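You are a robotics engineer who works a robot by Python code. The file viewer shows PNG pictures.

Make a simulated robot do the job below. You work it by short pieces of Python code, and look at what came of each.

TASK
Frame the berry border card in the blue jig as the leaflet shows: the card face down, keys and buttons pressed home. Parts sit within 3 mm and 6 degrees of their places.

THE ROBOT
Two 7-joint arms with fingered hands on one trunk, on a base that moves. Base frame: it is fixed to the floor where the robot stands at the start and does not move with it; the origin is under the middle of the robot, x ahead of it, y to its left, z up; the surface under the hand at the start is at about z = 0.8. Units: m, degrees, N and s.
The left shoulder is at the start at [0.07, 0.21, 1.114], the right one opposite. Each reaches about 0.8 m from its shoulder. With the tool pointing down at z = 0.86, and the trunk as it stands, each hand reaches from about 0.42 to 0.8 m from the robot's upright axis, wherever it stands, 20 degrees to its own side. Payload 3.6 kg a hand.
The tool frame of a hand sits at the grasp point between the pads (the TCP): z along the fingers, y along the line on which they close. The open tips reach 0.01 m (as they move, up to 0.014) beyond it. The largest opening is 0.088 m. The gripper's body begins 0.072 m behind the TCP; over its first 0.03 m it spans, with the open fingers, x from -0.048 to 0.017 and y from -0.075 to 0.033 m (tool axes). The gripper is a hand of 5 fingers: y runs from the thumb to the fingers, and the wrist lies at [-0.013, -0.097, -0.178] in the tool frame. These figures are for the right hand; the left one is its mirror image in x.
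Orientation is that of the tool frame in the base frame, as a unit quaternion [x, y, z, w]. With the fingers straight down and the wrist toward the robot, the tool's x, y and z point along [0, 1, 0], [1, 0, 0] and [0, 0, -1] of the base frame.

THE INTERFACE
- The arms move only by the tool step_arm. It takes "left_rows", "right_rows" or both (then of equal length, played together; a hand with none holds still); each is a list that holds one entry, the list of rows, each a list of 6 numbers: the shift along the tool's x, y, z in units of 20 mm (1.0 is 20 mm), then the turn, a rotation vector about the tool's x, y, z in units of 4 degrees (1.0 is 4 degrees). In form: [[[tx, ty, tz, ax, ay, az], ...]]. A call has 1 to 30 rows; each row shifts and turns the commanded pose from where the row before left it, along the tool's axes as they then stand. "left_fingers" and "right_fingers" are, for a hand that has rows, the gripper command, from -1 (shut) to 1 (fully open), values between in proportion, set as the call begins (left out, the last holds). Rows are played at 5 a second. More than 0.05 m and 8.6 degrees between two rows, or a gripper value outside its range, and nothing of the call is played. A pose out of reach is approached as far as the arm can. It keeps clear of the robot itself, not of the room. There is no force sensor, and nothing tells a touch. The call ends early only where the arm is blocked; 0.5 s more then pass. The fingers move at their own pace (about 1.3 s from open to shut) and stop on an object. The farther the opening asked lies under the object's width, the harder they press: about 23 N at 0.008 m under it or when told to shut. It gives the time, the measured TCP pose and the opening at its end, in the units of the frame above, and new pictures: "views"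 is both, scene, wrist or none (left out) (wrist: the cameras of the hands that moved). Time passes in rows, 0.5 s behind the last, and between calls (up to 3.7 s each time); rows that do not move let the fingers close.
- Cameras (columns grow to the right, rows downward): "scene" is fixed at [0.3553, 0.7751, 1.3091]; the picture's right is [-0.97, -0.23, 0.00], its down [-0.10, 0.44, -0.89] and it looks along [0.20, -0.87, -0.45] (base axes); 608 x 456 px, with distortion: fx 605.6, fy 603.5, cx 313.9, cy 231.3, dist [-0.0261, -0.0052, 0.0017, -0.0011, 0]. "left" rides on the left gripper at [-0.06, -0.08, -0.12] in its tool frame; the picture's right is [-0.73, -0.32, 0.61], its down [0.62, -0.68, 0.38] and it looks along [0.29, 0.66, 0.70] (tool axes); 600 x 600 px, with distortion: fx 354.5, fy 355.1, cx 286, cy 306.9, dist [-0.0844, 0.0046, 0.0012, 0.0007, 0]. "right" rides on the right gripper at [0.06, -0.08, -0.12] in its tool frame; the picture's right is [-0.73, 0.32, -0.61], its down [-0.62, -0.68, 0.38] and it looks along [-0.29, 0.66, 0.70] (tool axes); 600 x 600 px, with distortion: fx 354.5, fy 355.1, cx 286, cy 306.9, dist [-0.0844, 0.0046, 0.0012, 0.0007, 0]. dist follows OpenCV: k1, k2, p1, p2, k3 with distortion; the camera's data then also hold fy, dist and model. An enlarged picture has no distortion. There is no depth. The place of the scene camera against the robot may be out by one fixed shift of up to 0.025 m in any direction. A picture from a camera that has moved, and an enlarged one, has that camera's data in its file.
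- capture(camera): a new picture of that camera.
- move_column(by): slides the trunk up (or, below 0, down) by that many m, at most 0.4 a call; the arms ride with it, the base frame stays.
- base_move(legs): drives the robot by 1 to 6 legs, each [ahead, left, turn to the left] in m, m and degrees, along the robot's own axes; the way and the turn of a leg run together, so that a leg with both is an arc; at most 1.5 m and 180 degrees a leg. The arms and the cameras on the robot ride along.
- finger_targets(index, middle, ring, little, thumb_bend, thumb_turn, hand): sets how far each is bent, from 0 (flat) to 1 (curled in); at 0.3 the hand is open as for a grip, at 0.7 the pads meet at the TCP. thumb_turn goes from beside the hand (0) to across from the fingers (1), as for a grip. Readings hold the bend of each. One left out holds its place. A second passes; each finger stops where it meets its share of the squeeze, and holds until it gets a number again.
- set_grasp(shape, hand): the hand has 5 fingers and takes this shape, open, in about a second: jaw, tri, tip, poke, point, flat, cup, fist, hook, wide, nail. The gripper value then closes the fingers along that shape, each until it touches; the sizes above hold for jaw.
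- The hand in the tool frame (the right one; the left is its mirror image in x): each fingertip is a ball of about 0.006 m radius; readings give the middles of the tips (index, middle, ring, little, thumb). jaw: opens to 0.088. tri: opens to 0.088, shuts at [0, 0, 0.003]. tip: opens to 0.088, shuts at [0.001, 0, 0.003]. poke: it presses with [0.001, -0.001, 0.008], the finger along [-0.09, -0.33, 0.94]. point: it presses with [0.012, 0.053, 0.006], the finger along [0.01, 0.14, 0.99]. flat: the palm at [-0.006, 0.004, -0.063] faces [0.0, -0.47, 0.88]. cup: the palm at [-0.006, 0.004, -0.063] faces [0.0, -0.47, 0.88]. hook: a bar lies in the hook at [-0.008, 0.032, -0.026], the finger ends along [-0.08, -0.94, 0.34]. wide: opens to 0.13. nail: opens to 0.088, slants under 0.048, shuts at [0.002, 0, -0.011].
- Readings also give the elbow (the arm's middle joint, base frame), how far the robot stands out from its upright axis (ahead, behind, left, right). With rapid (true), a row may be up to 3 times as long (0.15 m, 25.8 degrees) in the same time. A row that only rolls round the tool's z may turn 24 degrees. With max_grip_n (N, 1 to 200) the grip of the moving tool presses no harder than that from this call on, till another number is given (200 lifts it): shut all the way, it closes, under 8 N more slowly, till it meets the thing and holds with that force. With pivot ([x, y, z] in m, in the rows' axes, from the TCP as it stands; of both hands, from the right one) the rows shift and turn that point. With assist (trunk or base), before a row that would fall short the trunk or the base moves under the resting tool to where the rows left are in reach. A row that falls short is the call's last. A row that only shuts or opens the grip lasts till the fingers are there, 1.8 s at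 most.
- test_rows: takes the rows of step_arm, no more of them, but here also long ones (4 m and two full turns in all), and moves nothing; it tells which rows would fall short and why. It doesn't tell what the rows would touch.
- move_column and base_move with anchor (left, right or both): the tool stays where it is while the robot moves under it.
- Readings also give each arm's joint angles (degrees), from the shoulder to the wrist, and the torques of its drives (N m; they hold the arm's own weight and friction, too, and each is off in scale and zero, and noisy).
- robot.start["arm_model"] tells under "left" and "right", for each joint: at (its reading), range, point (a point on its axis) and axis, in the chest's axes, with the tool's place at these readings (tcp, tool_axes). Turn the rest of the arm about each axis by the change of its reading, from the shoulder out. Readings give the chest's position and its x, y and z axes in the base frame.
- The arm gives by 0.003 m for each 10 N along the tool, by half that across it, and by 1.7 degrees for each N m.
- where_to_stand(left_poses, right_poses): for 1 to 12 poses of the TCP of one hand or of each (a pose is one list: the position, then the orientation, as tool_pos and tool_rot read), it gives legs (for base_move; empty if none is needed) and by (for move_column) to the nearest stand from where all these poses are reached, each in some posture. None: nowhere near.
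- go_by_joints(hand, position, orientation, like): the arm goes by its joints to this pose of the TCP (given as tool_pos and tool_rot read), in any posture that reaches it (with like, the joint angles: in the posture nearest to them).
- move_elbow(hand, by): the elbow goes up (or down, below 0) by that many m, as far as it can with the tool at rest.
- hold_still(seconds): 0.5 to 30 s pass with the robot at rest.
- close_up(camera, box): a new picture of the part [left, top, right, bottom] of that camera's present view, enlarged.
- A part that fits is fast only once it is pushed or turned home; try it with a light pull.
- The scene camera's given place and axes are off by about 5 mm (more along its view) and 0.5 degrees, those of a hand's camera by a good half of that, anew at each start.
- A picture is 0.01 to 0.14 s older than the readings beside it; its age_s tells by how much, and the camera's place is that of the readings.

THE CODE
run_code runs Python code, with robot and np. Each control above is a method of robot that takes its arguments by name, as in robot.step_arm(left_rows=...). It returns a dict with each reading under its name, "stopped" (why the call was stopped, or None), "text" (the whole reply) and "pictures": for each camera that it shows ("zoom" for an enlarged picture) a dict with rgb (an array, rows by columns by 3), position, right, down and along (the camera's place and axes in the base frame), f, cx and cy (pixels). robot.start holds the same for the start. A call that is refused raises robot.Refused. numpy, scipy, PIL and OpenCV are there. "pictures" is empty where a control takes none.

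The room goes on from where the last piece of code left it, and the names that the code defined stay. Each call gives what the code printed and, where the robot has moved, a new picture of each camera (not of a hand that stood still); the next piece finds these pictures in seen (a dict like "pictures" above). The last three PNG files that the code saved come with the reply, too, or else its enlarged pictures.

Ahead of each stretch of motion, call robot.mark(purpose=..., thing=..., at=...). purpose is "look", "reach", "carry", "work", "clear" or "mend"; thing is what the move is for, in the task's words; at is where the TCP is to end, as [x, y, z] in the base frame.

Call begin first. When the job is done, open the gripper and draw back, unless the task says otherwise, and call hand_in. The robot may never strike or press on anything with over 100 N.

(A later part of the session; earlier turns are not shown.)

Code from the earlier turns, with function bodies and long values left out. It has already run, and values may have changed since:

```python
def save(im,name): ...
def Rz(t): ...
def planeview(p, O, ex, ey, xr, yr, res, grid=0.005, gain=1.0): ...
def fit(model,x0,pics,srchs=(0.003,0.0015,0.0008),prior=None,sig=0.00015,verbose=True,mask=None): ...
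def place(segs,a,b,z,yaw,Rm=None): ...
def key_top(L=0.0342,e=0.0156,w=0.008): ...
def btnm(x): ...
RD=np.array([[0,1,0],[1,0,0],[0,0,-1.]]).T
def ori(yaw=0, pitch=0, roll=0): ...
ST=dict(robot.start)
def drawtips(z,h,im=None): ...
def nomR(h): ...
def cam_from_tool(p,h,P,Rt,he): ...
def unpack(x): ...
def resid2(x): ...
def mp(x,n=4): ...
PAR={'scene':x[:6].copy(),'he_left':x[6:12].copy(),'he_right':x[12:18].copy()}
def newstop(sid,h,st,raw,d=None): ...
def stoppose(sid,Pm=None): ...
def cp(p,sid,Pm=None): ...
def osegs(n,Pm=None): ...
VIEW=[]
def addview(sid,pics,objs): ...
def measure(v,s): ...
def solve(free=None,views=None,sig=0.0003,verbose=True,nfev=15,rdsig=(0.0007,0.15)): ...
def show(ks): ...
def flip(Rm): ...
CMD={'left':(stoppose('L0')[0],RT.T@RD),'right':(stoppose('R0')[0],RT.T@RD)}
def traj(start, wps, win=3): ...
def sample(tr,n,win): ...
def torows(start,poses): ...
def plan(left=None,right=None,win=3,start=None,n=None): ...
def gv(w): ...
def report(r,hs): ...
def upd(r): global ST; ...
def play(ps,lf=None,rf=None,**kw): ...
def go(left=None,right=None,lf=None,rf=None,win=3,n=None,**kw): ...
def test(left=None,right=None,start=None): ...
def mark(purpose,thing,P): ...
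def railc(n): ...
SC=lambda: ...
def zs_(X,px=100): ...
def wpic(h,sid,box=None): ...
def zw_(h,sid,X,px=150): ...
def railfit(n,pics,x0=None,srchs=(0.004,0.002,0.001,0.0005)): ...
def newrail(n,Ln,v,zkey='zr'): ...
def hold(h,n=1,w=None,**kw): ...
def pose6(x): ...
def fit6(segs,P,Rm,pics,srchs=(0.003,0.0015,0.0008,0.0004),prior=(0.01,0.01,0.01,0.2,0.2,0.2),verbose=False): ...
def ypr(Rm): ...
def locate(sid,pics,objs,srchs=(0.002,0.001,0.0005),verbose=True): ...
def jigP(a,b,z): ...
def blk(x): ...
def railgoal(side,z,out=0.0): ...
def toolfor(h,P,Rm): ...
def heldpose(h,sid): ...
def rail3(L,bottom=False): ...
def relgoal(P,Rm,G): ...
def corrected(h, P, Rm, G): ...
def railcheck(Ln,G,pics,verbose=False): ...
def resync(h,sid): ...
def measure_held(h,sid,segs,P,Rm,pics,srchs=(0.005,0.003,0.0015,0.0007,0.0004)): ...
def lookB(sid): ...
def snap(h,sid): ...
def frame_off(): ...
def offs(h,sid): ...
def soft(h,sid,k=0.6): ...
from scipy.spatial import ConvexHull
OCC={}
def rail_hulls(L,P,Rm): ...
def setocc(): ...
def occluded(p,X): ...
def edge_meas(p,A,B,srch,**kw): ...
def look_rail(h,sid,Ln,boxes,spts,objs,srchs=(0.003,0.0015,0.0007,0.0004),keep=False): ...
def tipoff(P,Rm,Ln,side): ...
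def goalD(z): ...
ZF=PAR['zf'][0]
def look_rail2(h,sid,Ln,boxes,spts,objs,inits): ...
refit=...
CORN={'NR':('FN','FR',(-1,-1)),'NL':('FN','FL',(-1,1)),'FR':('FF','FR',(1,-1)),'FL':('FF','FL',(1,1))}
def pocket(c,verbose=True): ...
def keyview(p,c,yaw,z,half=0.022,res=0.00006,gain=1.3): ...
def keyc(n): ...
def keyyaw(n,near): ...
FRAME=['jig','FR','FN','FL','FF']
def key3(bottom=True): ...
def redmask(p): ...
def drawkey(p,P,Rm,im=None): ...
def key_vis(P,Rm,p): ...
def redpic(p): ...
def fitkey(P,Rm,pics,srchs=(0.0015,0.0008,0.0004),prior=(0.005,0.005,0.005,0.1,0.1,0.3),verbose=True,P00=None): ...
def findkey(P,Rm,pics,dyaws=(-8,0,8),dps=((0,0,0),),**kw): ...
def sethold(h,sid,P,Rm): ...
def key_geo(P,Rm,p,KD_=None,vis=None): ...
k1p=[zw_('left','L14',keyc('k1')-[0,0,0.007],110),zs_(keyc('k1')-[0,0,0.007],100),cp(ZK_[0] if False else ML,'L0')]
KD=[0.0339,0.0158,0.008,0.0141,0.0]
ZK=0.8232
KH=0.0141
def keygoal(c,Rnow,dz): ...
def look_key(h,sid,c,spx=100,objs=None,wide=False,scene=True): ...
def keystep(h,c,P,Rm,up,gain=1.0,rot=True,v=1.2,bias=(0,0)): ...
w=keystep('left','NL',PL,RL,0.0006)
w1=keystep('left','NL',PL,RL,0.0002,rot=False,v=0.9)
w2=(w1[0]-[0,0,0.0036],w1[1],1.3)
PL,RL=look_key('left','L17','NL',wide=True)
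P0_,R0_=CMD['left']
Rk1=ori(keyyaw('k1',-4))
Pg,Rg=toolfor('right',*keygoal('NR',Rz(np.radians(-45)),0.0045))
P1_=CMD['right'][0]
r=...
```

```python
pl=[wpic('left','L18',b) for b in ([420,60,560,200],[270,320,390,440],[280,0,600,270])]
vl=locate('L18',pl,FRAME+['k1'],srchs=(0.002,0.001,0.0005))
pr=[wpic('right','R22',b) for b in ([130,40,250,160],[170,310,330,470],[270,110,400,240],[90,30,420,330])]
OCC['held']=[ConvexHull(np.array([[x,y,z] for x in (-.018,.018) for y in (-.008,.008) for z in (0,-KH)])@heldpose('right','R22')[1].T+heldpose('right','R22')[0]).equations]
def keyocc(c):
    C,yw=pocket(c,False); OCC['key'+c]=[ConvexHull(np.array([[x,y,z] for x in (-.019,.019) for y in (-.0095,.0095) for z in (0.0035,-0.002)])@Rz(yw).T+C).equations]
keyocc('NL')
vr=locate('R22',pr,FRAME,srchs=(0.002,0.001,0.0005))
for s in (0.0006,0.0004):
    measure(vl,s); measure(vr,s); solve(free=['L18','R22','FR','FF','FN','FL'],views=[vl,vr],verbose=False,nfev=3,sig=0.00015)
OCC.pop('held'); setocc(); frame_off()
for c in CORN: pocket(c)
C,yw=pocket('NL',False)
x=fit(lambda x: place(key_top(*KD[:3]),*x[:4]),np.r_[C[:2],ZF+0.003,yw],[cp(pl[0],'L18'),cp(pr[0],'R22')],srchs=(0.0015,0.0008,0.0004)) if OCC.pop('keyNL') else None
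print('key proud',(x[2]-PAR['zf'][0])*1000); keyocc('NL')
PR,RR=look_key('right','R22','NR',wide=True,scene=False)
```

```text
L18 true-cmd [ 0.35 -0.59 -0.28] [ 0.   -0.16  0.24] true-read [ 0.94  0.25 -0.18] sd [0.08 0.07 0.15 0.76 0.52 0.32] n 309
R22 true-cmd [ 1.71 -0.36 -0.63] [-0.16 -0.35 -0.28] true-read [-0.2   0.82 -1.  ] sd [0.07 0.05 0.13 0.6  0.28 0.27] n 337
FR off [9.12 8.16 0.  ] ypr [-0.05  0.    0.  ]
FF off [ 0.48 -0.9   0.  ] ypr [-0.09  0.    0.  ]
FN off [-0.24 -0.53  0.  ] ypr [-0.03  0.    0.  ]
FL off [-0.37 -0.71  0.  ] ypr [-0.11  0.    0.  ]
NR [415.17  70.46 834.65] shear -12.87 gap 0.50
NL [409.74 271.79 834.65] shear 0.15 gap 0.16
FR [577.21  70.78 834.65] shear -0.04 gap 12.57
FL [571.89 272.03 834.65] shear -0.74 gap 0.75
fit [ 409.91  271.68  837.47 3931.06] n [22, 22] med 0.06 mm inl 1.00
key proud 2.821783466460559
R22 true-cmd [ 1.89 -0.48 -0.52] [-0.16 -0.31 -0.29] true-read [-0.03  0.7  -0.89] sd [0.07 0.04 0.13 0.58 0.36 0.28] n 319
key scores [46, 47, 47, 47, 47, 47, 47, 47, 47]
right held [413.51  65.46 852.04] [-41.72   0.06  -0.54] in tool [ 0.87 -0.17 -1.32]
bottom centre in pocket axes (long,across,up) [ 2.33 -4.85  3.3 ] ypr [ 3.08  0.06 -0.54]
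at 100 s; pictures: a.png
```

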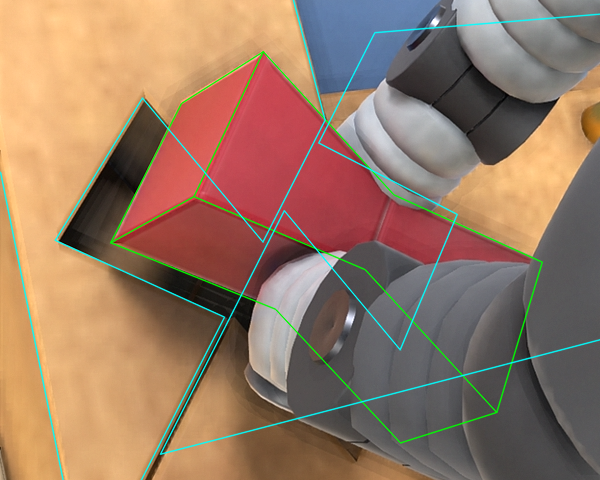

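```python
G=railgoal('right',ZF); PAR['FR']=np.r_[G[0][:2]+Rz(PAR['jig'][3])[:2,:2]@np.zeros(2)+[0.00046,-0.0005],PAR['jig'][3]+np.radians(90.16)]; setocc(); frame_off(); pocket('NR')
def keyrel(c,P,Rm):
    C,yw=pocket(c,False); G=keygoal(c,Rm,0); print('bottom centre (long,across,up)',np.round(G[1].T@(P+Rm@np.array([0,0,-KH])-C)*1000,2),'ypr',ypr(G[1].T@Rm))
keyrel('NR',PR,RR)
mark('carry','key',CMD['right'][0]-[0,0,0.008])
w=keystep('right','NR',PR,RR,0.0008,v=1.2)
gl=keyc('k1')+[0,0,-0.0002]; soft('left','L18',0.8)
r=go(right=[w],left=[(gl,Rk1,7)],win=1,views='wrist'); newstop('R23','right',ST,r['pictures']['right'])
PR,RR=look_key('right','R23','NR',wide=False,scene=False)
```

```text
FR off [ 0.46 -0.5   0.  ] ypr [0.16 0.   0.  ]
FF off [ 0.48 -0.9   0.  ] ypr [-0.09  0.    0.  ]
FN off [-0.24 -0.53  0.  ] ypr [-0.03  0.    0.  ]
FL off [-0.37 -0.71  0.  ] ypr [-0.11  0.    0.  ]
NR [410.8   65.99 834.65] shear -0.35 gap 0.61
bottom centre (long,across,up) [2.28 1.4  3.3 ] ypr [ 3.08  0.06 -0.54]
left cmd [371.2 411.4 823. ] d [-0.5  0.2 -0. ] dr [-0.05 -0.25  0.23] w 20.7 q [  67   64 -105  104   36  -28   50]
right cmd [409.7  66.1 848.7] d [0.3 0.9 0.5] dr [-0.19 -0.44 -0.06] w 4.2 q [  63   44 -104  123   16  -60   77]
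R23 true-cmd [0.95 0.51 0.08] [-0.21 -0.42 -0.05] true-read [ 0.65 -0.35 -0.39] sd [0.08 0.05 0.13 0.6  0.34 0.32] n 304
key scores [50]
right held [410.04  67.07 850.04] [-44.34  -0.06  -0.18] in tool [ 0.76 -0.08 -1.21]
bottom centre in pocket axes (long,across,up) [-1.29  0.18  1.29] ypr [ 0.46 -0.06 -0.18]
at 101 s; pictures: scene, left, a.png
```

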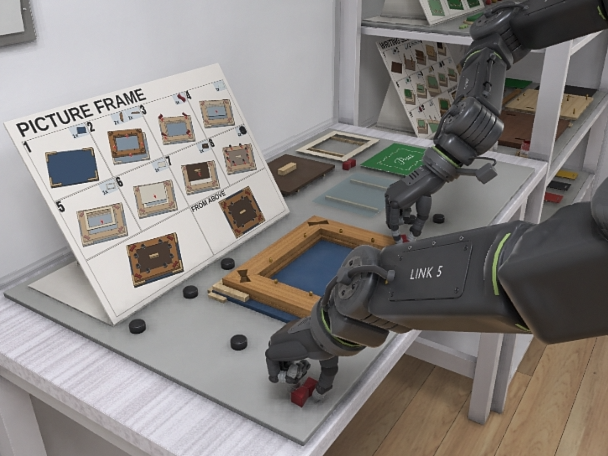

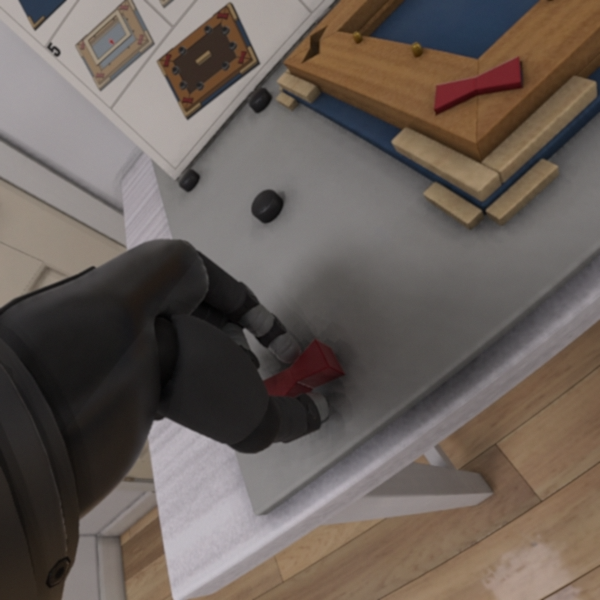

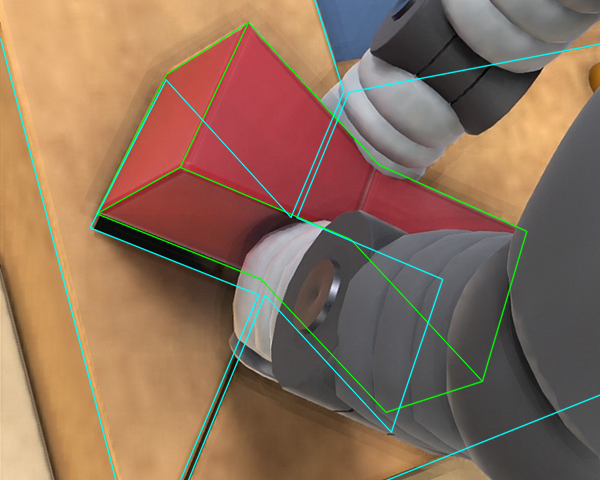

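```python
w=keystep('right','NR',PR,RR,0.0001,v=0.9)
r=play({'right':plan(right=[w],win=1,n=3)['right'],'left':[CMD['left']]*3},lf=0,views='wrist',max_grip_n=5); newstop('R24','right',ST,r['pictures']['right']); newstop('L19','left',ST,r['pictures']['left'])
print(r['left_fingertips'][0],r['left_fingertips'][4])
PR,RR=look_key('right','R24','NR',wide=False,scene=False)
```

```text
right cmd [410.4  65.  847.5] d [-0.4  0.9 -0.6] dr [-0.06 -0.07 -0.1 ] w 4.2 q [  62   44 -104  123   15  -60   78]
left cmd [371.2 411.4 823. ] d [-0.6  0.4 -0. ] dr [-0.05 -0.25  0.23] w 4.5 q [  67   64 -105  104   36  -28   50]
[-0.0009, 0.0069, 0.0035] [0.0002, -0.0106, 0.0028]
R24 true-cmd [ 0.88  0.65 -0.04] [ 0.01 -0.04 -0.13] true-read [ 1.3  -0.24  0.6 ] sd [0.08 0.06 0.13 0.6  0.34 0.32] n 301
key scores [51]
right held [410.32  66.1  849.19] [-44.83   0.36   0.26] in tool [ 1.05 -0.39 -1.68]
bottom centre in pocket axes (long,across,up) [-0.51 -0.2   0.44] ypr [-0.03  0.36  0.26]
at 102 s; pictures: scene, left, a.png
```

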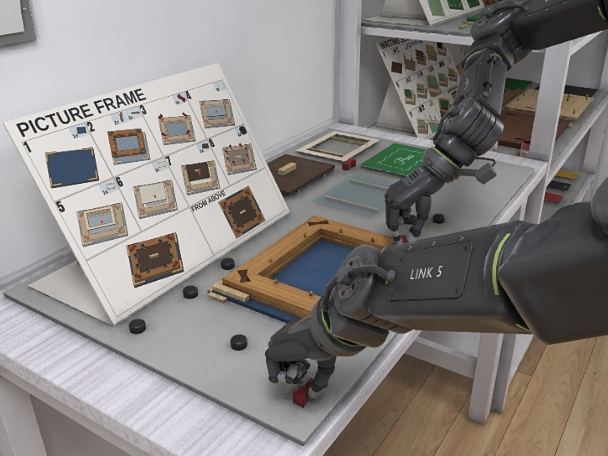

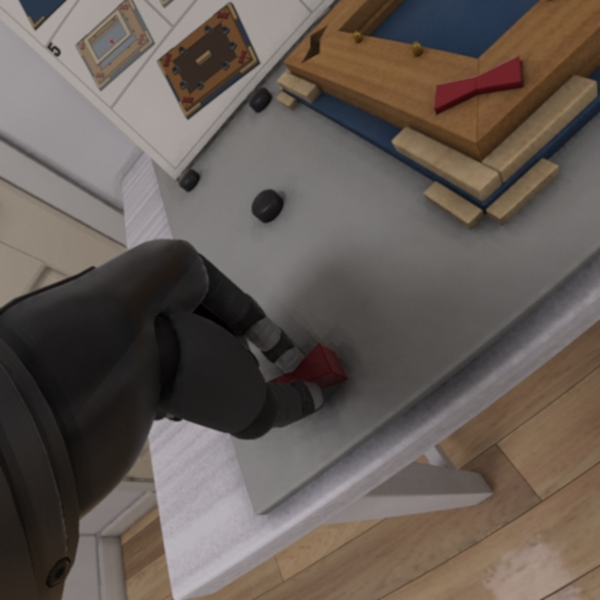

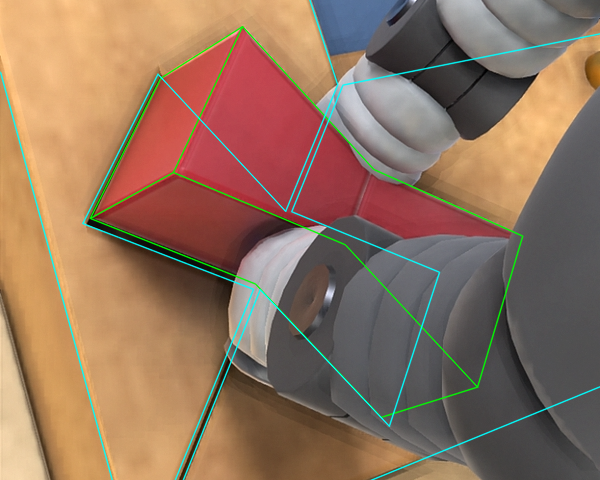

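```python
w1=keystep('right','NR',PR,RR,-0.0004,gain=0.7,rot=False,v=0.9); w2=(w1[0]-[0,0,0.0026],w1[1],1.3)
r=go(right=[w1,w2],win=1,views='wrist'); newstop('R25','right',ST,r['pictures']['right'])
PR,RR=look_key('right','R25','NR',wide=True,scene=False)
```

```text
right cmd [410.8  64.9 844.1] d [-0.2  1.1  0.6] dr [ 0.08  0.02 -0.26] w 4.2 q [  62   44 -104  122   15  -59   78]
R25 true-cmd [0.69 0.51 0.85] [-0.01 -0.04 -0.13] true-read [ 0.85 -0.64  0.25] sd [0.08 0.06 0.13 0.59 0.34 0.32] n 301
key scores [51, 51, 51, 51, 51, 51, 51, 51, 51]
right held [413.05  66.34 843.38] [-44.73   0.31   2.35] in tool [-0.42  1.75  1.61]
bottom centre in pocket axes (long,across,up) [ 1.27  2.41 -5.35] ypr [0.07 0.31 2.35]
at 104 s; pictures: scene, a.png
```

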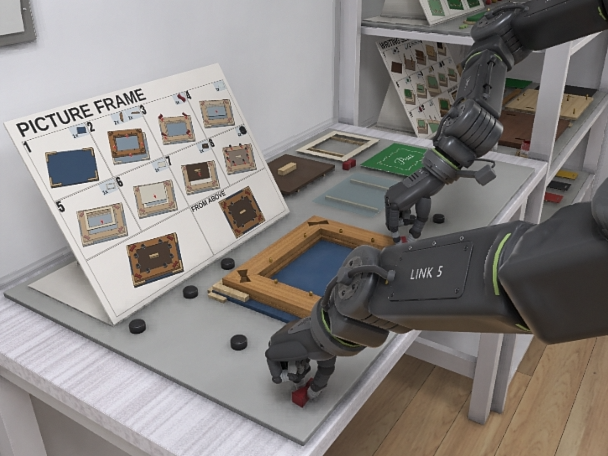

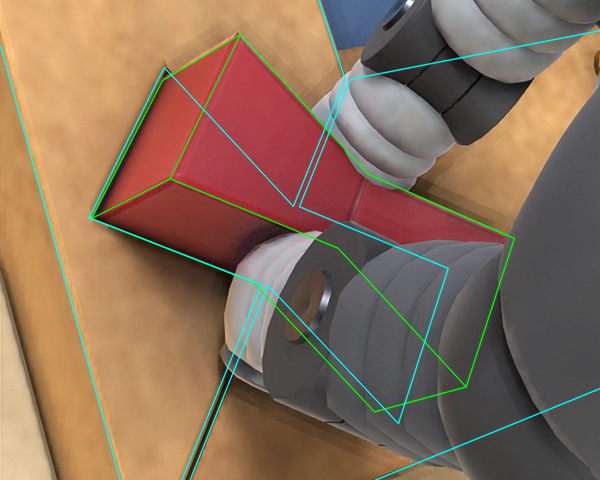

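```python
pl=[wpic('left','L19',b) for b in ([255,320,375,440],[280,0,600,270])]
PAR['L19']=PAR['L18'].copy(); vl=locate('L19',pl[1:],FRAME,srchs=(0.002,0.001,0.0005)); pl=[cp(p,'L19') for p in pl]
PL,RL=findkey(keyc('k1'),Rz(PAR['k1'][2]),[pl[0],zs_(keyc('k1'),100)],prior=(0.005,0.005,0.002,0.05,0.05,0.3)); sethold('left','L19',PL,RL)
save(drawkey(pl[0],PL,RL)[100:400],'a.png')
mark('clear','key',CMD['right'][0]+[0,0,0.02])
P0_,R0_=CMD['right']
r=go(right=[(P0_-[0,0,0.0008],R0_,1)],win=1)
hold('right',1,0.019)
Rk4=ori(keyyaw('k4',0))
Pg,Rg=toolfor('left',*keygoal('FR',Rz(np.radians(45)),0.0045)); print(Pg,ypr(Rg@RD.T))
P1_=CMD['left'][0]
pL=[(np.r_[P1_[:2],Pg[2]+0.02],None,16),(Pg+[0,0,0.02],Rg,35),(Pg,Rg,6)]; pR=[(P0_+[0,0,0.024],None,8),(keyc('k4')+[0,0,0.045],Rk4,38),(keyc('k4')+[0,0,0.018],Rk4,8)]
rr=test(left=pL,right=pR)
if 'every row' in rr['text']:
    mark('carry','key',Pg-[0,0,0.008])
    r=go(left=pL,right=pR,win=2,views='wrist'); newstop('L20','left',ST,r['pictures']['left']); newstop('R26','right',ST,r['pictures']['right'])
```

```text
L19 true-cmd [-0.43  0.08 -0.07] [ 0.01 -0.19  0.23] true-read [ 0.18 -0.34 -0.07] sd [0.13 0.1  0.24 1.07 0.68 0.4 ] n 177
key scores [70, 70, 70]
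left held [369.13 411.32 823.76] [83.62 -0.95  0.13] in tool [-0.3  -1.59 -0.83]
right cmd [410.8  64.9 843.3] d [-0.   1.1  1.4] dr [-0.2  -0.15 -0.01] w 4.2 q [  62   44 -104  122   15  -59   78]
right cmd [410.8  64.9 843.3] d [0.  0.9 0.9] dr [-0.03  0.04 -0.1 ] w 21.5 q [  62   44 -104  122   15  -59   78]
[0.5742 0.0658 0.8524] [-41.55  -0.26  -0.94]
every row is in reach
left fingertips at the last pose, as now bent (base frame): [[0.565, -0.133, 0.849], [0.568, -0.12, 0.9], [0.579, -0.111, 0.906], [0.588, -0.106, 0.91], [0.558, -0.117, 0.849]]
right fingertips at the last pose, as now bent (base frame): [[0.581, -0.463, 0.84], [0.564, -0.465, 0.884], [0.556, -0.477, 0.89], [0.552, -0.485, 0.896], [0.554, -0.454, 0.841]]
left cmd [574.2  65.8 852.4] d [-1.9  0.3 -0.6] dr [ 0.27 -0.14  0.3 ] w 3.4 q [  74    2 -103   59   83  -33   -1]
right cmd [ 689.3 -245.2  841.2] d [-2.1 -2.   2.1] dr [ 0.15 -0.39 -0.43] w 17.1 q [ 69  65 -99  78  49 -34  60]
at 111 s; pictures: scene, right, left, a.png
```

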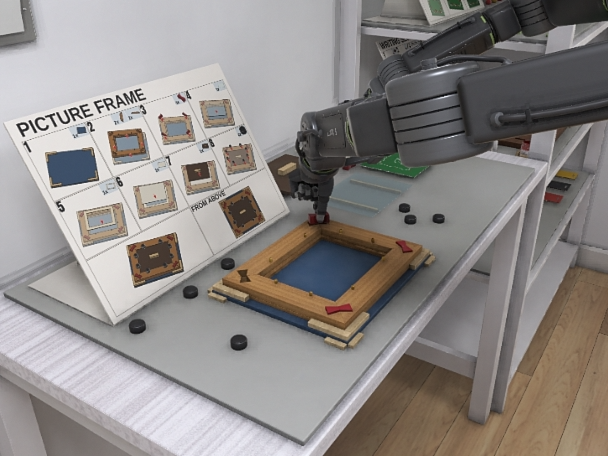

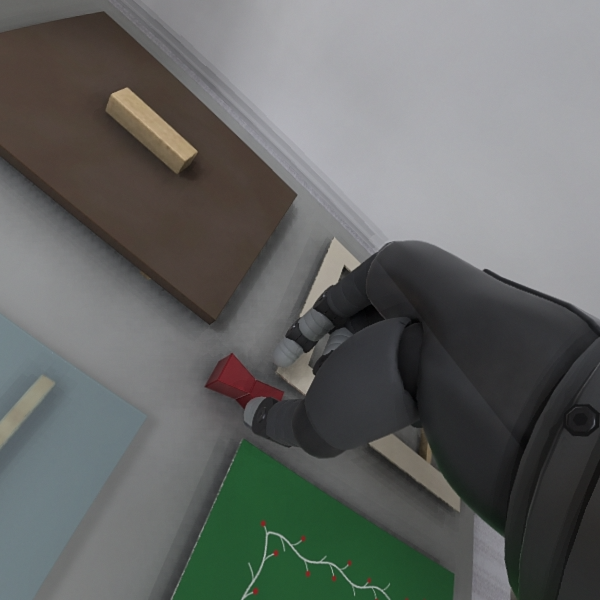

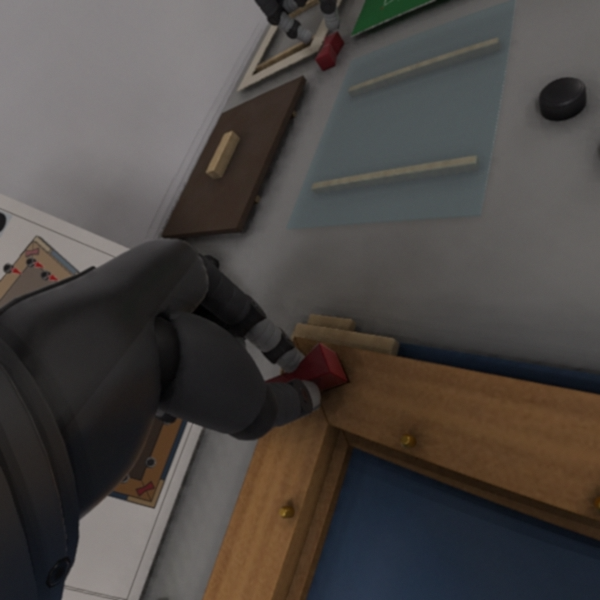

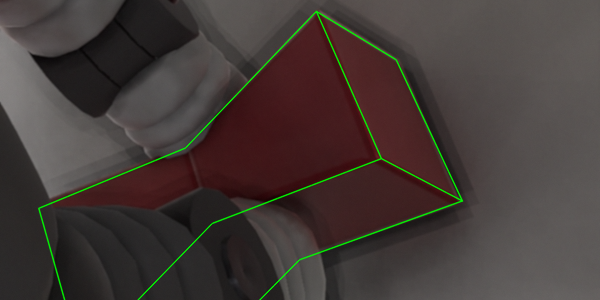

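```python
keyocc('NR')
zz=[zs_([a,b,0.835],100) for a,b in ((0.41,0.07),(0.41,0.27),(0.575,0.07),(0.575,0.27))]
P,Rm=heldpose('left','L20'); OCC['held']=[ConvexHull(np.array([[x,y,z] for x in (-.02,.02) for y in (-.022,.022) for z in (0.02,-KH)])@Rm.T+P).equations]
refit(['FR','FF','FN','FL'],zz,srchs=(0.0008,0.0004)); setocc(); frame_off()
for c in CORN: pocket(c)
PL,RL=look_key('left','L20','FR',objs=FRAME+['back','glass'],wide=True)
pr=[wpic('right','R26',b) for b in ([190,325,310,445],[0,0,330,330],[160,380,470,600])]
vr=locate('R26',pr,['k4','back','handle','card','mat','glass'],srchs=(0.003,0.0015,0.0006))
```

```text
FR off [ 0.77 -0.57  0.  ] ypr [0.08 0.   0.  ]
FF off [ 0.51 -0.73  0.  ] ypr [-0.  0.  0.]
FN off [-0.57 -0.48  0.  ] ypr [-0.  0.  0.]
FL off [-0.63 -0.56  0.  ] ypr [-0.11  0.    0.  ]
NR [410.82  66.04 834.65] shear -0.79 gap 1.07
NL [409.42 271.89 834.65] shear 0.12 gap 0.02
FR [573.1   66.59 834.65] shear -0.03 gap 0.36
FL [571.7  272.17 834.65] shear -0.83 gap 0.85
L20 true-cmd [-1.92  0.18 -1.05] [ 0.23 -0.15  0.2 ] true-read [-0.   -0.14 -0.43] sd [0.1  0.03 0.13 0.47 0.38 0.31] n 192
key scores [88, 88, 88, 88, 88, 88, 88, 88, 88]
left held [571.49  66.5  851.44] [44.06  0.83  2.41] in tool [-0.12 -0.97 -0.07]
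bottom centre in pocket axes (long,across,up) [-1.39  1.68  2.71] ypr [-1.13  0.83  2.41]
R26 true-cmd [-2.   -1.33  2.06] [ 0.19 -0.31 -0.48] true-read [ 0.07  0.72 -0.04] sd [0.06 0.06 0.08 0.43 0.69 0.36] n 150
at 111 s; pictures: a.png
```

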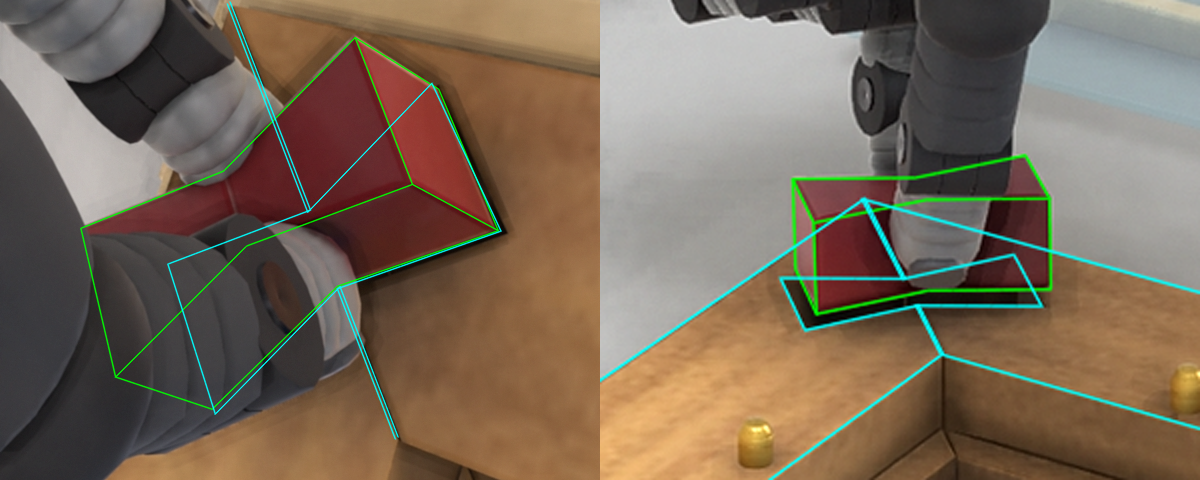

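```python
PAR['FR'][0]-=0.00027; setocc(); soft('right','R26',0.85)
w=keystep('left','FR',PL,RL,0.0008,v=1.2)
r=go(left=[w],right=[(keyc('k4')+[0,0,-0.0006],Rk4,6)],win=1,views='wrist'); newstop('L21','left',ST,r['pictures']['left'])
PL,RL=look_key('left','L21','FR',objs=FRAME+['back','glass'])
```

```text
left cmd [575.7  65.9 850.6] d [-2.2  0.9  0.7] dr [ 0.24 -0.01 -0.21] w 3.4 q [  73    3 -104   61   80  -30    3]
right cmd [ 689.3 -245.2  822.6] d [ 0.  -1.1 -0.5] dr [-0.25  0.04  0.3 ] w 17.1 q [  68   62 -102   74   50  -31   61]
L21 true-cmd [-2.05  0.13 -0.47] [ 0.26  0.03 -0.19] true-read [ 0.19 -0.74 -1.12] sd [0.11 0.04 0.14 0.45 0.33 0.31] n 192
key scores [84]
left held [572.62  66.64 850.31] [44.41  0.69 -1.34] in tool [-0.2  -1.12 -0.19]
bottom centre in pocket axes (long,across,up) [-0.38 -0.05  1.57] ypr [-0.78  0.69 -1.34]
at 112 s; pictures: scene, right, a.png
```

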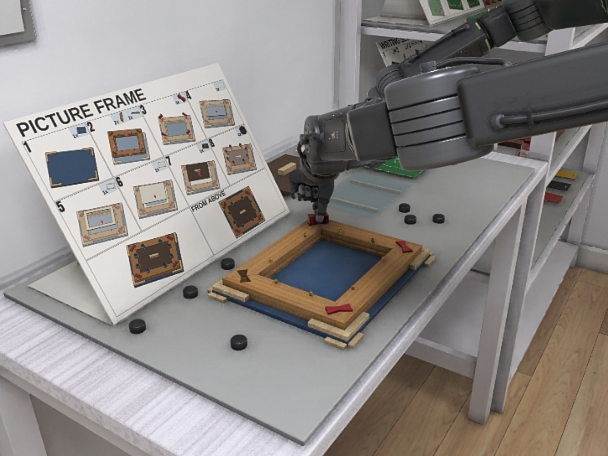

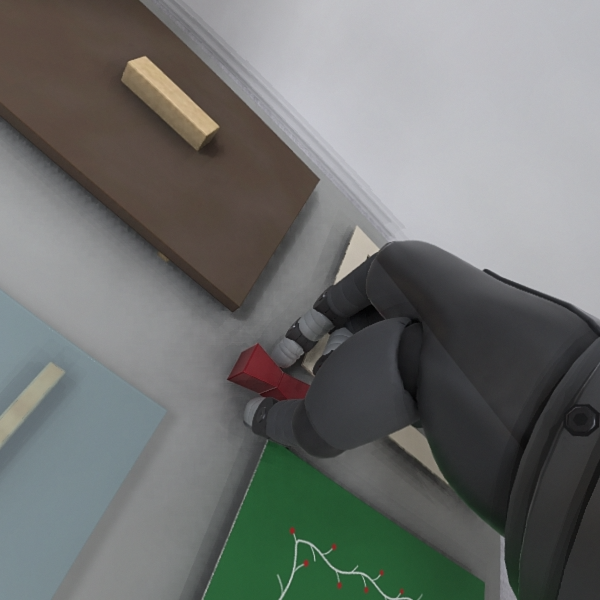

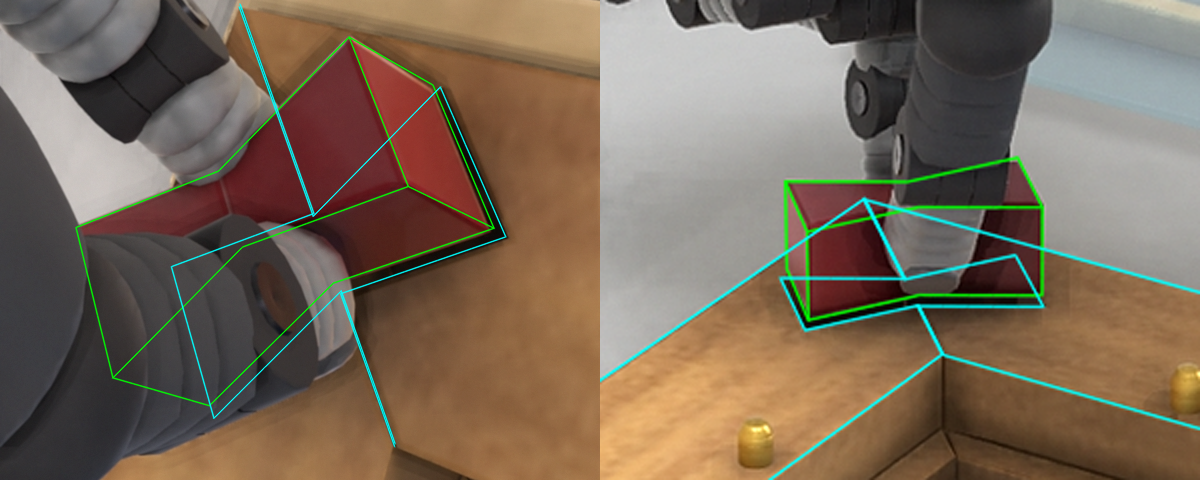

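```python
w1=keystep('left','FR',PL,RL,0.0002,gain=0.7,rot=False,v=1.0); w2=(w1[0]-[0,0,0.004],Rz(np.radians(0.4))@w1[1],1.4)
ps=plan(left=[w1,w2],win=1); ps['right']=[CMD['right']]*len(ps['left'])
r=play(ps,rf=0,max_grip_n=5,views='wrist'); newstop('L22','left',ST,r['pictures']['left']); newstop('R27','right',ST,r['pictures']['right'])
print(r['right_fingertips'][0],r['right_fingertips'][4])
pr=[wpic('right','R27',b) for b in ([205,320,325,440],[0,0,330,330],[160,380,470,600])]
vr=locate('R27',pr[1:],['back','handle','card','mat','glass'],srchs=(0.002,0.001,0.0005)); pr=[cp(p,'R27') for p in pr]
PR,RR=findkey(keyc('k4'),Rz(PAR['k4'][2]),[pr[0]],prior=(0.005,0.005,0.001,0.05,0.05,0.3)); sethold('right','R27',PR,RR)
PL,RL=look_key('left','L22','FR',objs=FRAME+['back','glass'])
```

```text
left cmd [575.8  66.1 845.3] d [-1.4  0.2  0.3] dr [ 0.29 -0.1  -0.02] w 3.2 q [  73    2 -104   60   80  -30    3]
right cmd [ 689.3 -245.2  822.6] d [-0.6 -0.8 -0.8] dr [-0.25  0.04  0.3 ] w 3.9 q [  68   62 -102   74   49  -31   61]
[0.0016, 0.0086, 0.0041] [0.0005, -0.0078, 0.0027]
R27 true-cmd [-1.06  0.33  0.04] [-0.09  0.19  0.23] true-read [-0.47  1.12  0.84] sd [0.09 0.07 0.15 0.99 0.7  0.64] n 99
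key scores [49, 48, 48]
right held [ 690.33 -245.29  822.88] [95.78  0.73  1.93] in tool [-0.45  2.08 -0.25]
L22 true-cmd [-1.35 -0.03 -0.07] [ 0.26  0.06 -0.12] true-read [ 0.03 -0.2  -0.4 ] sd [0.11 0.03 0.13 0.41 0.3  0.29] n 191
key scores [70]
left held [572.18  66.   846.03] [45.01 -8.4   1.44] in tool [-1.57 -1.65 -0.89]
bottom centre in pocket axes (long,across,up) [ 1.09  0.49 -2.56] ypr [-0.19 -8.4   1.44]
at 114 s; pictures: scene, right, left, a.png
```

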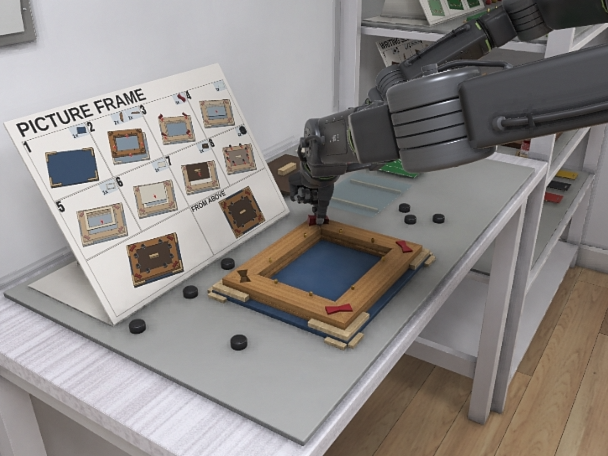

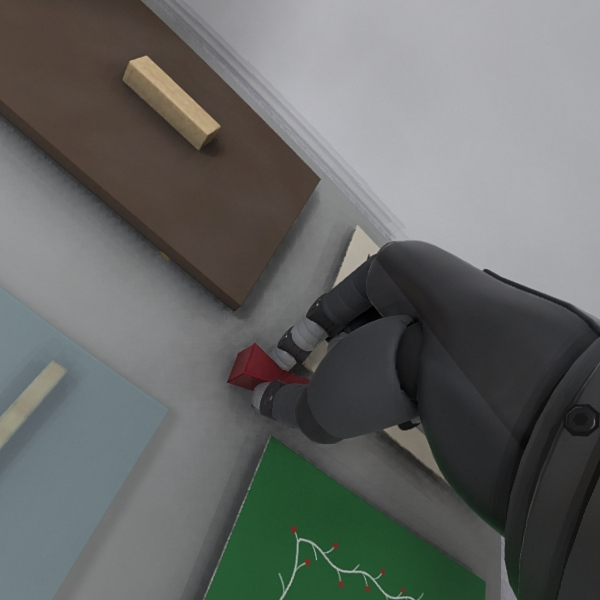

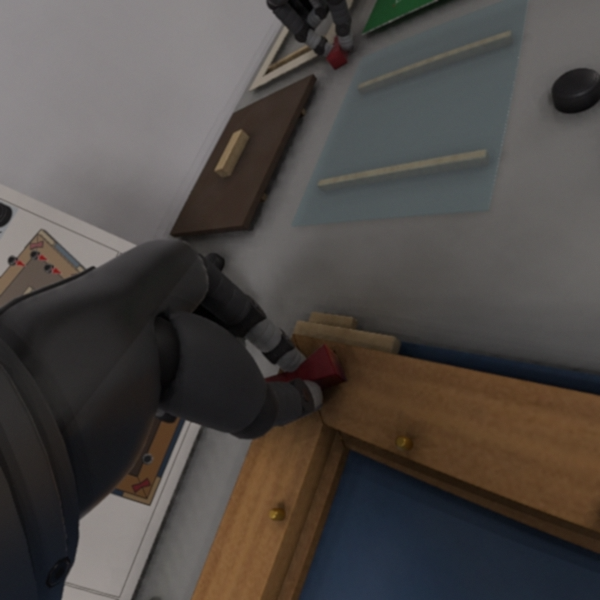

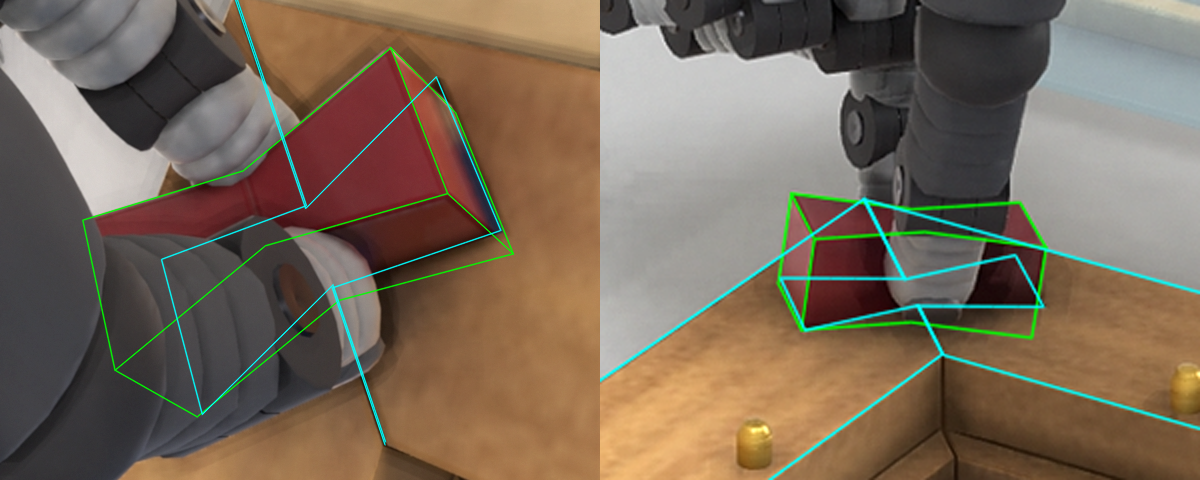

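```python
mark('mend','key',CMD['left'][0])
C,yw=pocket('FR',False); Gk=keygoal('FR',RL,0)[1]
P0_,R0_=CMD['left']; d=Gk@np.array([-0.0016,-0.0005,0])
r=go(left=[(P0_+d+[0,0,0.0006],R0_,0.9),(P0_+d-[0,0,0.0002],None,0.9)],win=1,views='wrist'); newstop('L23','left',ST,r['pictures']['left'])
PL,RL=look_key('left','L23','FR',objs=FRAME+['back','glass'],wide=True)
```

```text
left cmd [575.1  64.6 845.1] d [-1.   1.4  0.3] dr [ 0.45 -0.13 -0.02] w 2.8 q [  73    2 -104   60   79  -30    4]
L23 true-cmd [-1.3   1.2   0.15] [ 0.33  0.11 -0.03] true-read [-0.25 -0.2  -0.18] sd [0.11 0.03 0.13 0.43 0.32 0.3 ] n 188
key scores [52, 54, 44, 66, 50, 67, 68, 51, 67]
left held [572.54  66.34 845.4 ] [45.94 -1.59  1.48] in tool [-0.41 -1.25 -0.23]
bottom centre in pocket axes (long,across,up) [-0.09  0.5  -3.34] ypr [ 0.74 -1.59  1.48]
at 115 s; pictures: scene, a.png
```

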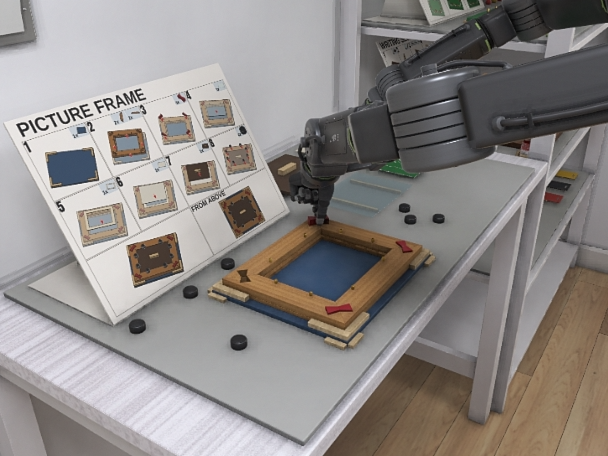

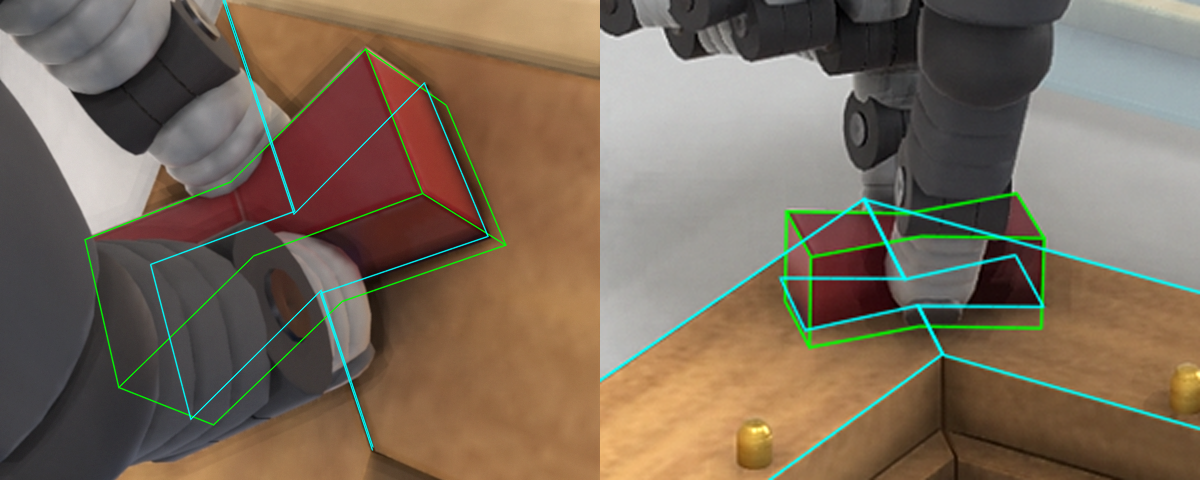

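```python
mark('clear','key',CMD['left'][0]+[0,0,0.012])
hold('left',1,0.019); soft('left','L23',0.8)
C,yw=pocket('FR',False); Rp=ori(-42)
TIPP={'left':np.array([-0.001,-0.001,0.008]),'right':np.array([0.001,-0.001,0.008])}
def pokepose(h,X,Rm): return np.array(X)-Rm@TIPP[h]
r=go(left=[(pokepose('left',C+[0,0,0.018],Rp),Rp,6)],win=1)
r=upd(robot.set_grasp(shape='poke',hand='left')); print(r['left_fingertips'],r['left_bend'])
def keyheight(c,pics,z0=0.0028):
    C,yw=pocket(c,False); o=OCC.pop('key'+c,None)
    P,Rm=C+[0,0,z0],Rz(yw); x=fit(lambda x: place(key_top(*KD[:3]),*x[:4]),np.r_[P,yw],pics,srchs=(0.0015,0.0008,0.0004),prior=[0.0004,0.0004,0.005,0.02],verbose=False)
    keyocc(c); print(c,'proud %.2f'%((x[2]-PAR['zf'][0])*1000),'off',np.round((x[:2]-C[:2])*1000,2)); return x
OCC.pop('held',None)
snap('left','L24'); pw=[zw_('left','L24',C,120),wpic('left','L24')]; keyocc('FR'); locate('L24',pw,FRAME+['back','glass']); zk=zs_(C,100)
keyheight('FR',[cp(pw[0],'L24'),zk])
save(np.hstack([np.clip(pw[0]['rgb']*1.3,0,255).astype(np.uint8)[:450],drawtips(zk,'left')[:450]]),'a.png')
```

```text
left cmd [575.1  64.6 845.1] d [-1.1  0.5  0.8] dr [ 0.39 -0.03 -0.02] w 24.7 q [  73    2 -104   60   79  -30    4]
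left cmd [574.4  66.7 860.6] d [-0.8 -1.3 -1.1] dr [-0.03 -0.16 -0.2 ] w 21.2 q [  74    2 -102   59   83  -34   -1]
[[-0.0022, 0.0026, 0.0041], [0.0079, -0.0036, -0.0342], [0.0219, -0.0056, -0.0411], [0.0318, -0.0074, -0.0464], [-0.0112, 0.0005, -0.0311]] [0.68, 0.9, 0.92, 0.92, 1.0, 0.91]
L24 true-cmd [-0.56 -0.62 -1.79] [-0.05  0.01 -0.13] true-read [ 0.25  0.57 -0.64] sd [0.1  0.04 0.14 0.44 0.35 0.33] n 193
FR proud 2.97 off [-0.61 -0.07]
at 120 s; pictures: scene, left, a.png
```

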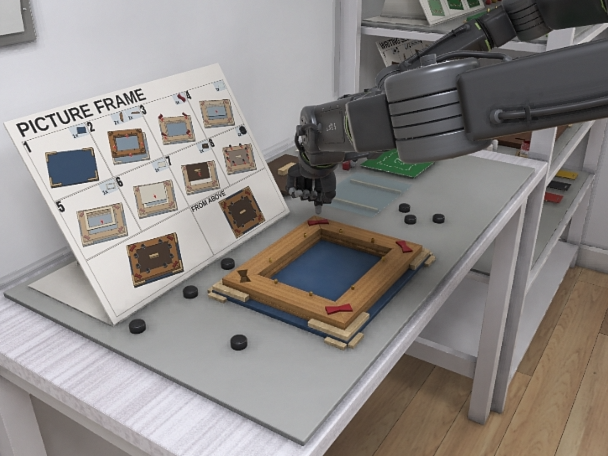

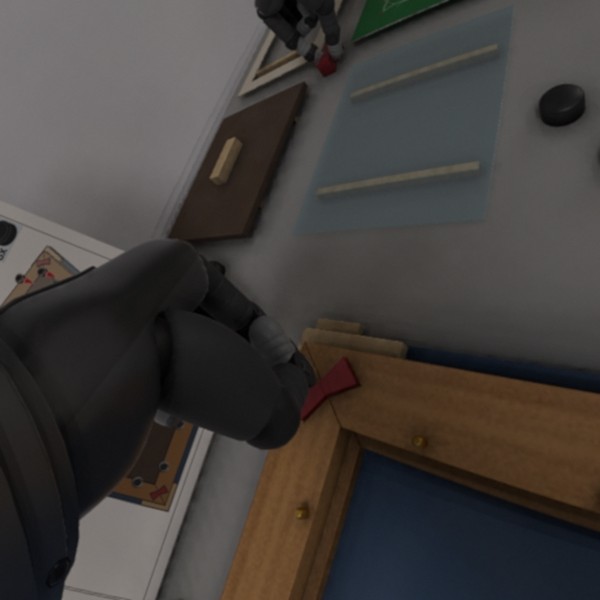

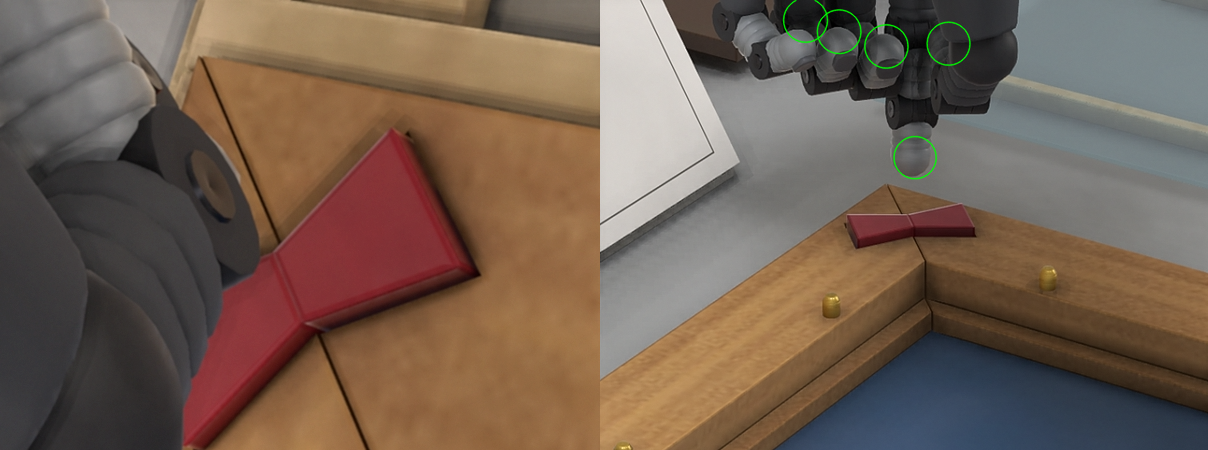

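```python
BALL={'left':np.array([-0.002,0.0026,0.0038]),'right':np.array([0.002,0.0026,0.0038])}
def pokepose(h,X,Rm): return np.array(X)+[0,0,0.0057]-Rm@BALL[h]
soft('left','L24',0.6); Rp=ori(-42,14)
mark('work','key',pokepose('left',C,Rp))
t0=ST['left_joint torques']
r=go(left=[(pokepose('left',C+[0,0,0.006],Rp),Rp,5,5),(pokepose('left',C+[0,0,-0.005],Rp),Rp,2.8)],win=1,views='wrist'); newstop('L25','left',ST,r['pictures']['left'])
print(r['left_fingertips'][0],r['left_bend'],t0,r['left_joint torques'])
pw=[zw_('left','L25',C,120),wpic('left','L25')]; locate('L25',pw,FRAME+['back','glass'],srchs=(0.003,0.0015,0.0006)); zk=zs_(C,100)
keyheight('FR',[cp(pw[0],'L25'),zk],0.002)
save(np.hstack([np.clip(pw[0]['rgb']*1.3,0,255).astype(np.uint8)[:450],zk['rgb'][:450]]),'a.png')
```

```text
left cmd [571.7  70.4 838.4] d [-0.2 -0.2  7. ] dr [-0.42 -0.39 -0.09] w 0.1 q [  69    9 -103   66   75  -16    2]
[-0.0023, -0.0002, 0.0033] [0.71, 0.93, 0.95, 0.96, 1.0, 1.0] [13.07, -2.52, 5.85, 0.36, -0.34, 0.11, 0.08] [6.93, 0.28, 1.16, -0.32, -0.59, -1.41, -0.11]
L25 true-cmd [-0.17 -0.12  6.88] [-0.22 -0.31 -0.07] true-read [ 0.06  0.1  -0.11] sd [0.15 0.06 0.13 0.38 0.34 0.4 ] n 169
FR proud 2.57 off [-0.34 -0.25]
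at 122 s; pictures: scene, left, a.png
```

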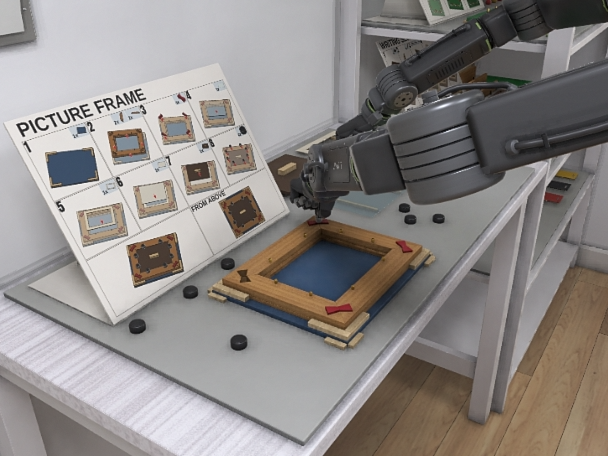

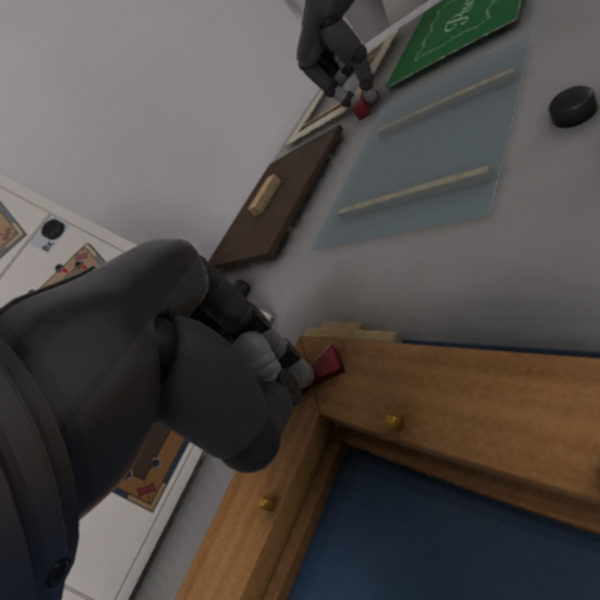

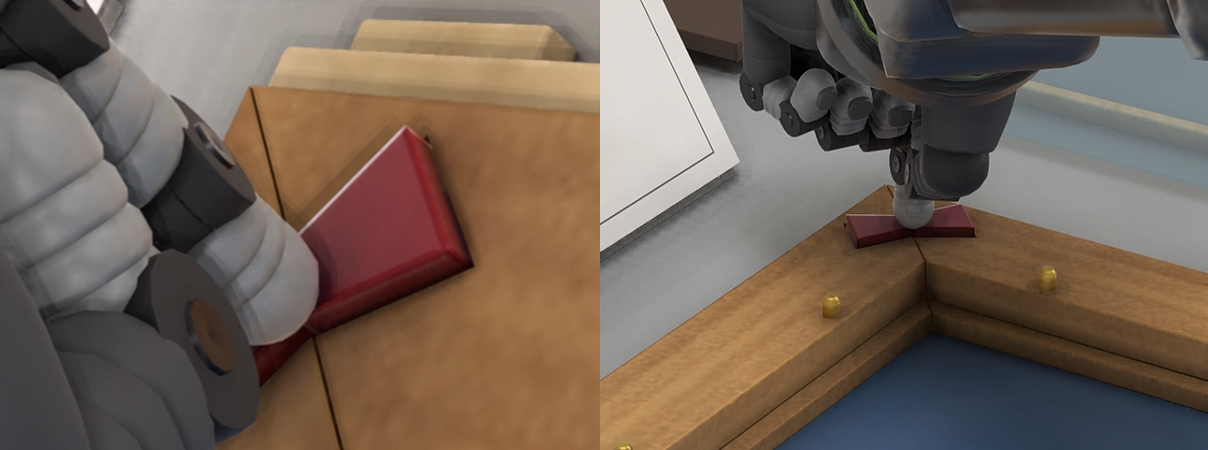

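```python
ims=[]
# rail B lying free: its mitre face, from the close left-hand picture L6
v=PAR['A2']; L=PAR['Ls'][0]
raw=[v_ for v_ in VIEW if v_['sid']=='L1'][0]['pics'][0]; p=cp(raw,'L1')
tip=np.r_[v[:2],0]+Rz(v[2])@np.array([0,L/2,0]); m=Rz(v[2])@np.array([1,-1,0])/2**.5
ims.append(planeview(p,tip+[0,0,PAR['zr'][0]],m,[0,0,1],(0.018,0.045),(-0.02,0.003),0.00005,0.002,1.8))
# free key k1, end face
p=k1p[0]; v=PAR['k1']; ex=Rz(v[2])[:,0]; ey=Rz(v[2])[:,1]
ims.append(planeview(p,np.r_[v[:2],0.82346]-ex*0.01694,ey,[0,0,1],(-0.012,0.012),(-0.02,0.003),0.00005,0.002,2.0))
# seated key NL, end face toward the scene camera
C2,yw=pocket('NL',False); z=zs_(C2,100); ex=Rz(yw)[:,0]*np.sign(Rz(yw)[1,0]); ey=np.cross([0,0,1],ex)
ims.append(planeview(z,C2+ex*0.0172,ey,[0,0,1],(-0.012,0.012),(-0.011,0.012),0.00005,0.002,1.4))
save(np.hstack([i[:458] for i in ims]),'a.png')
```

```text
at 122 s; pictures: a.png
```

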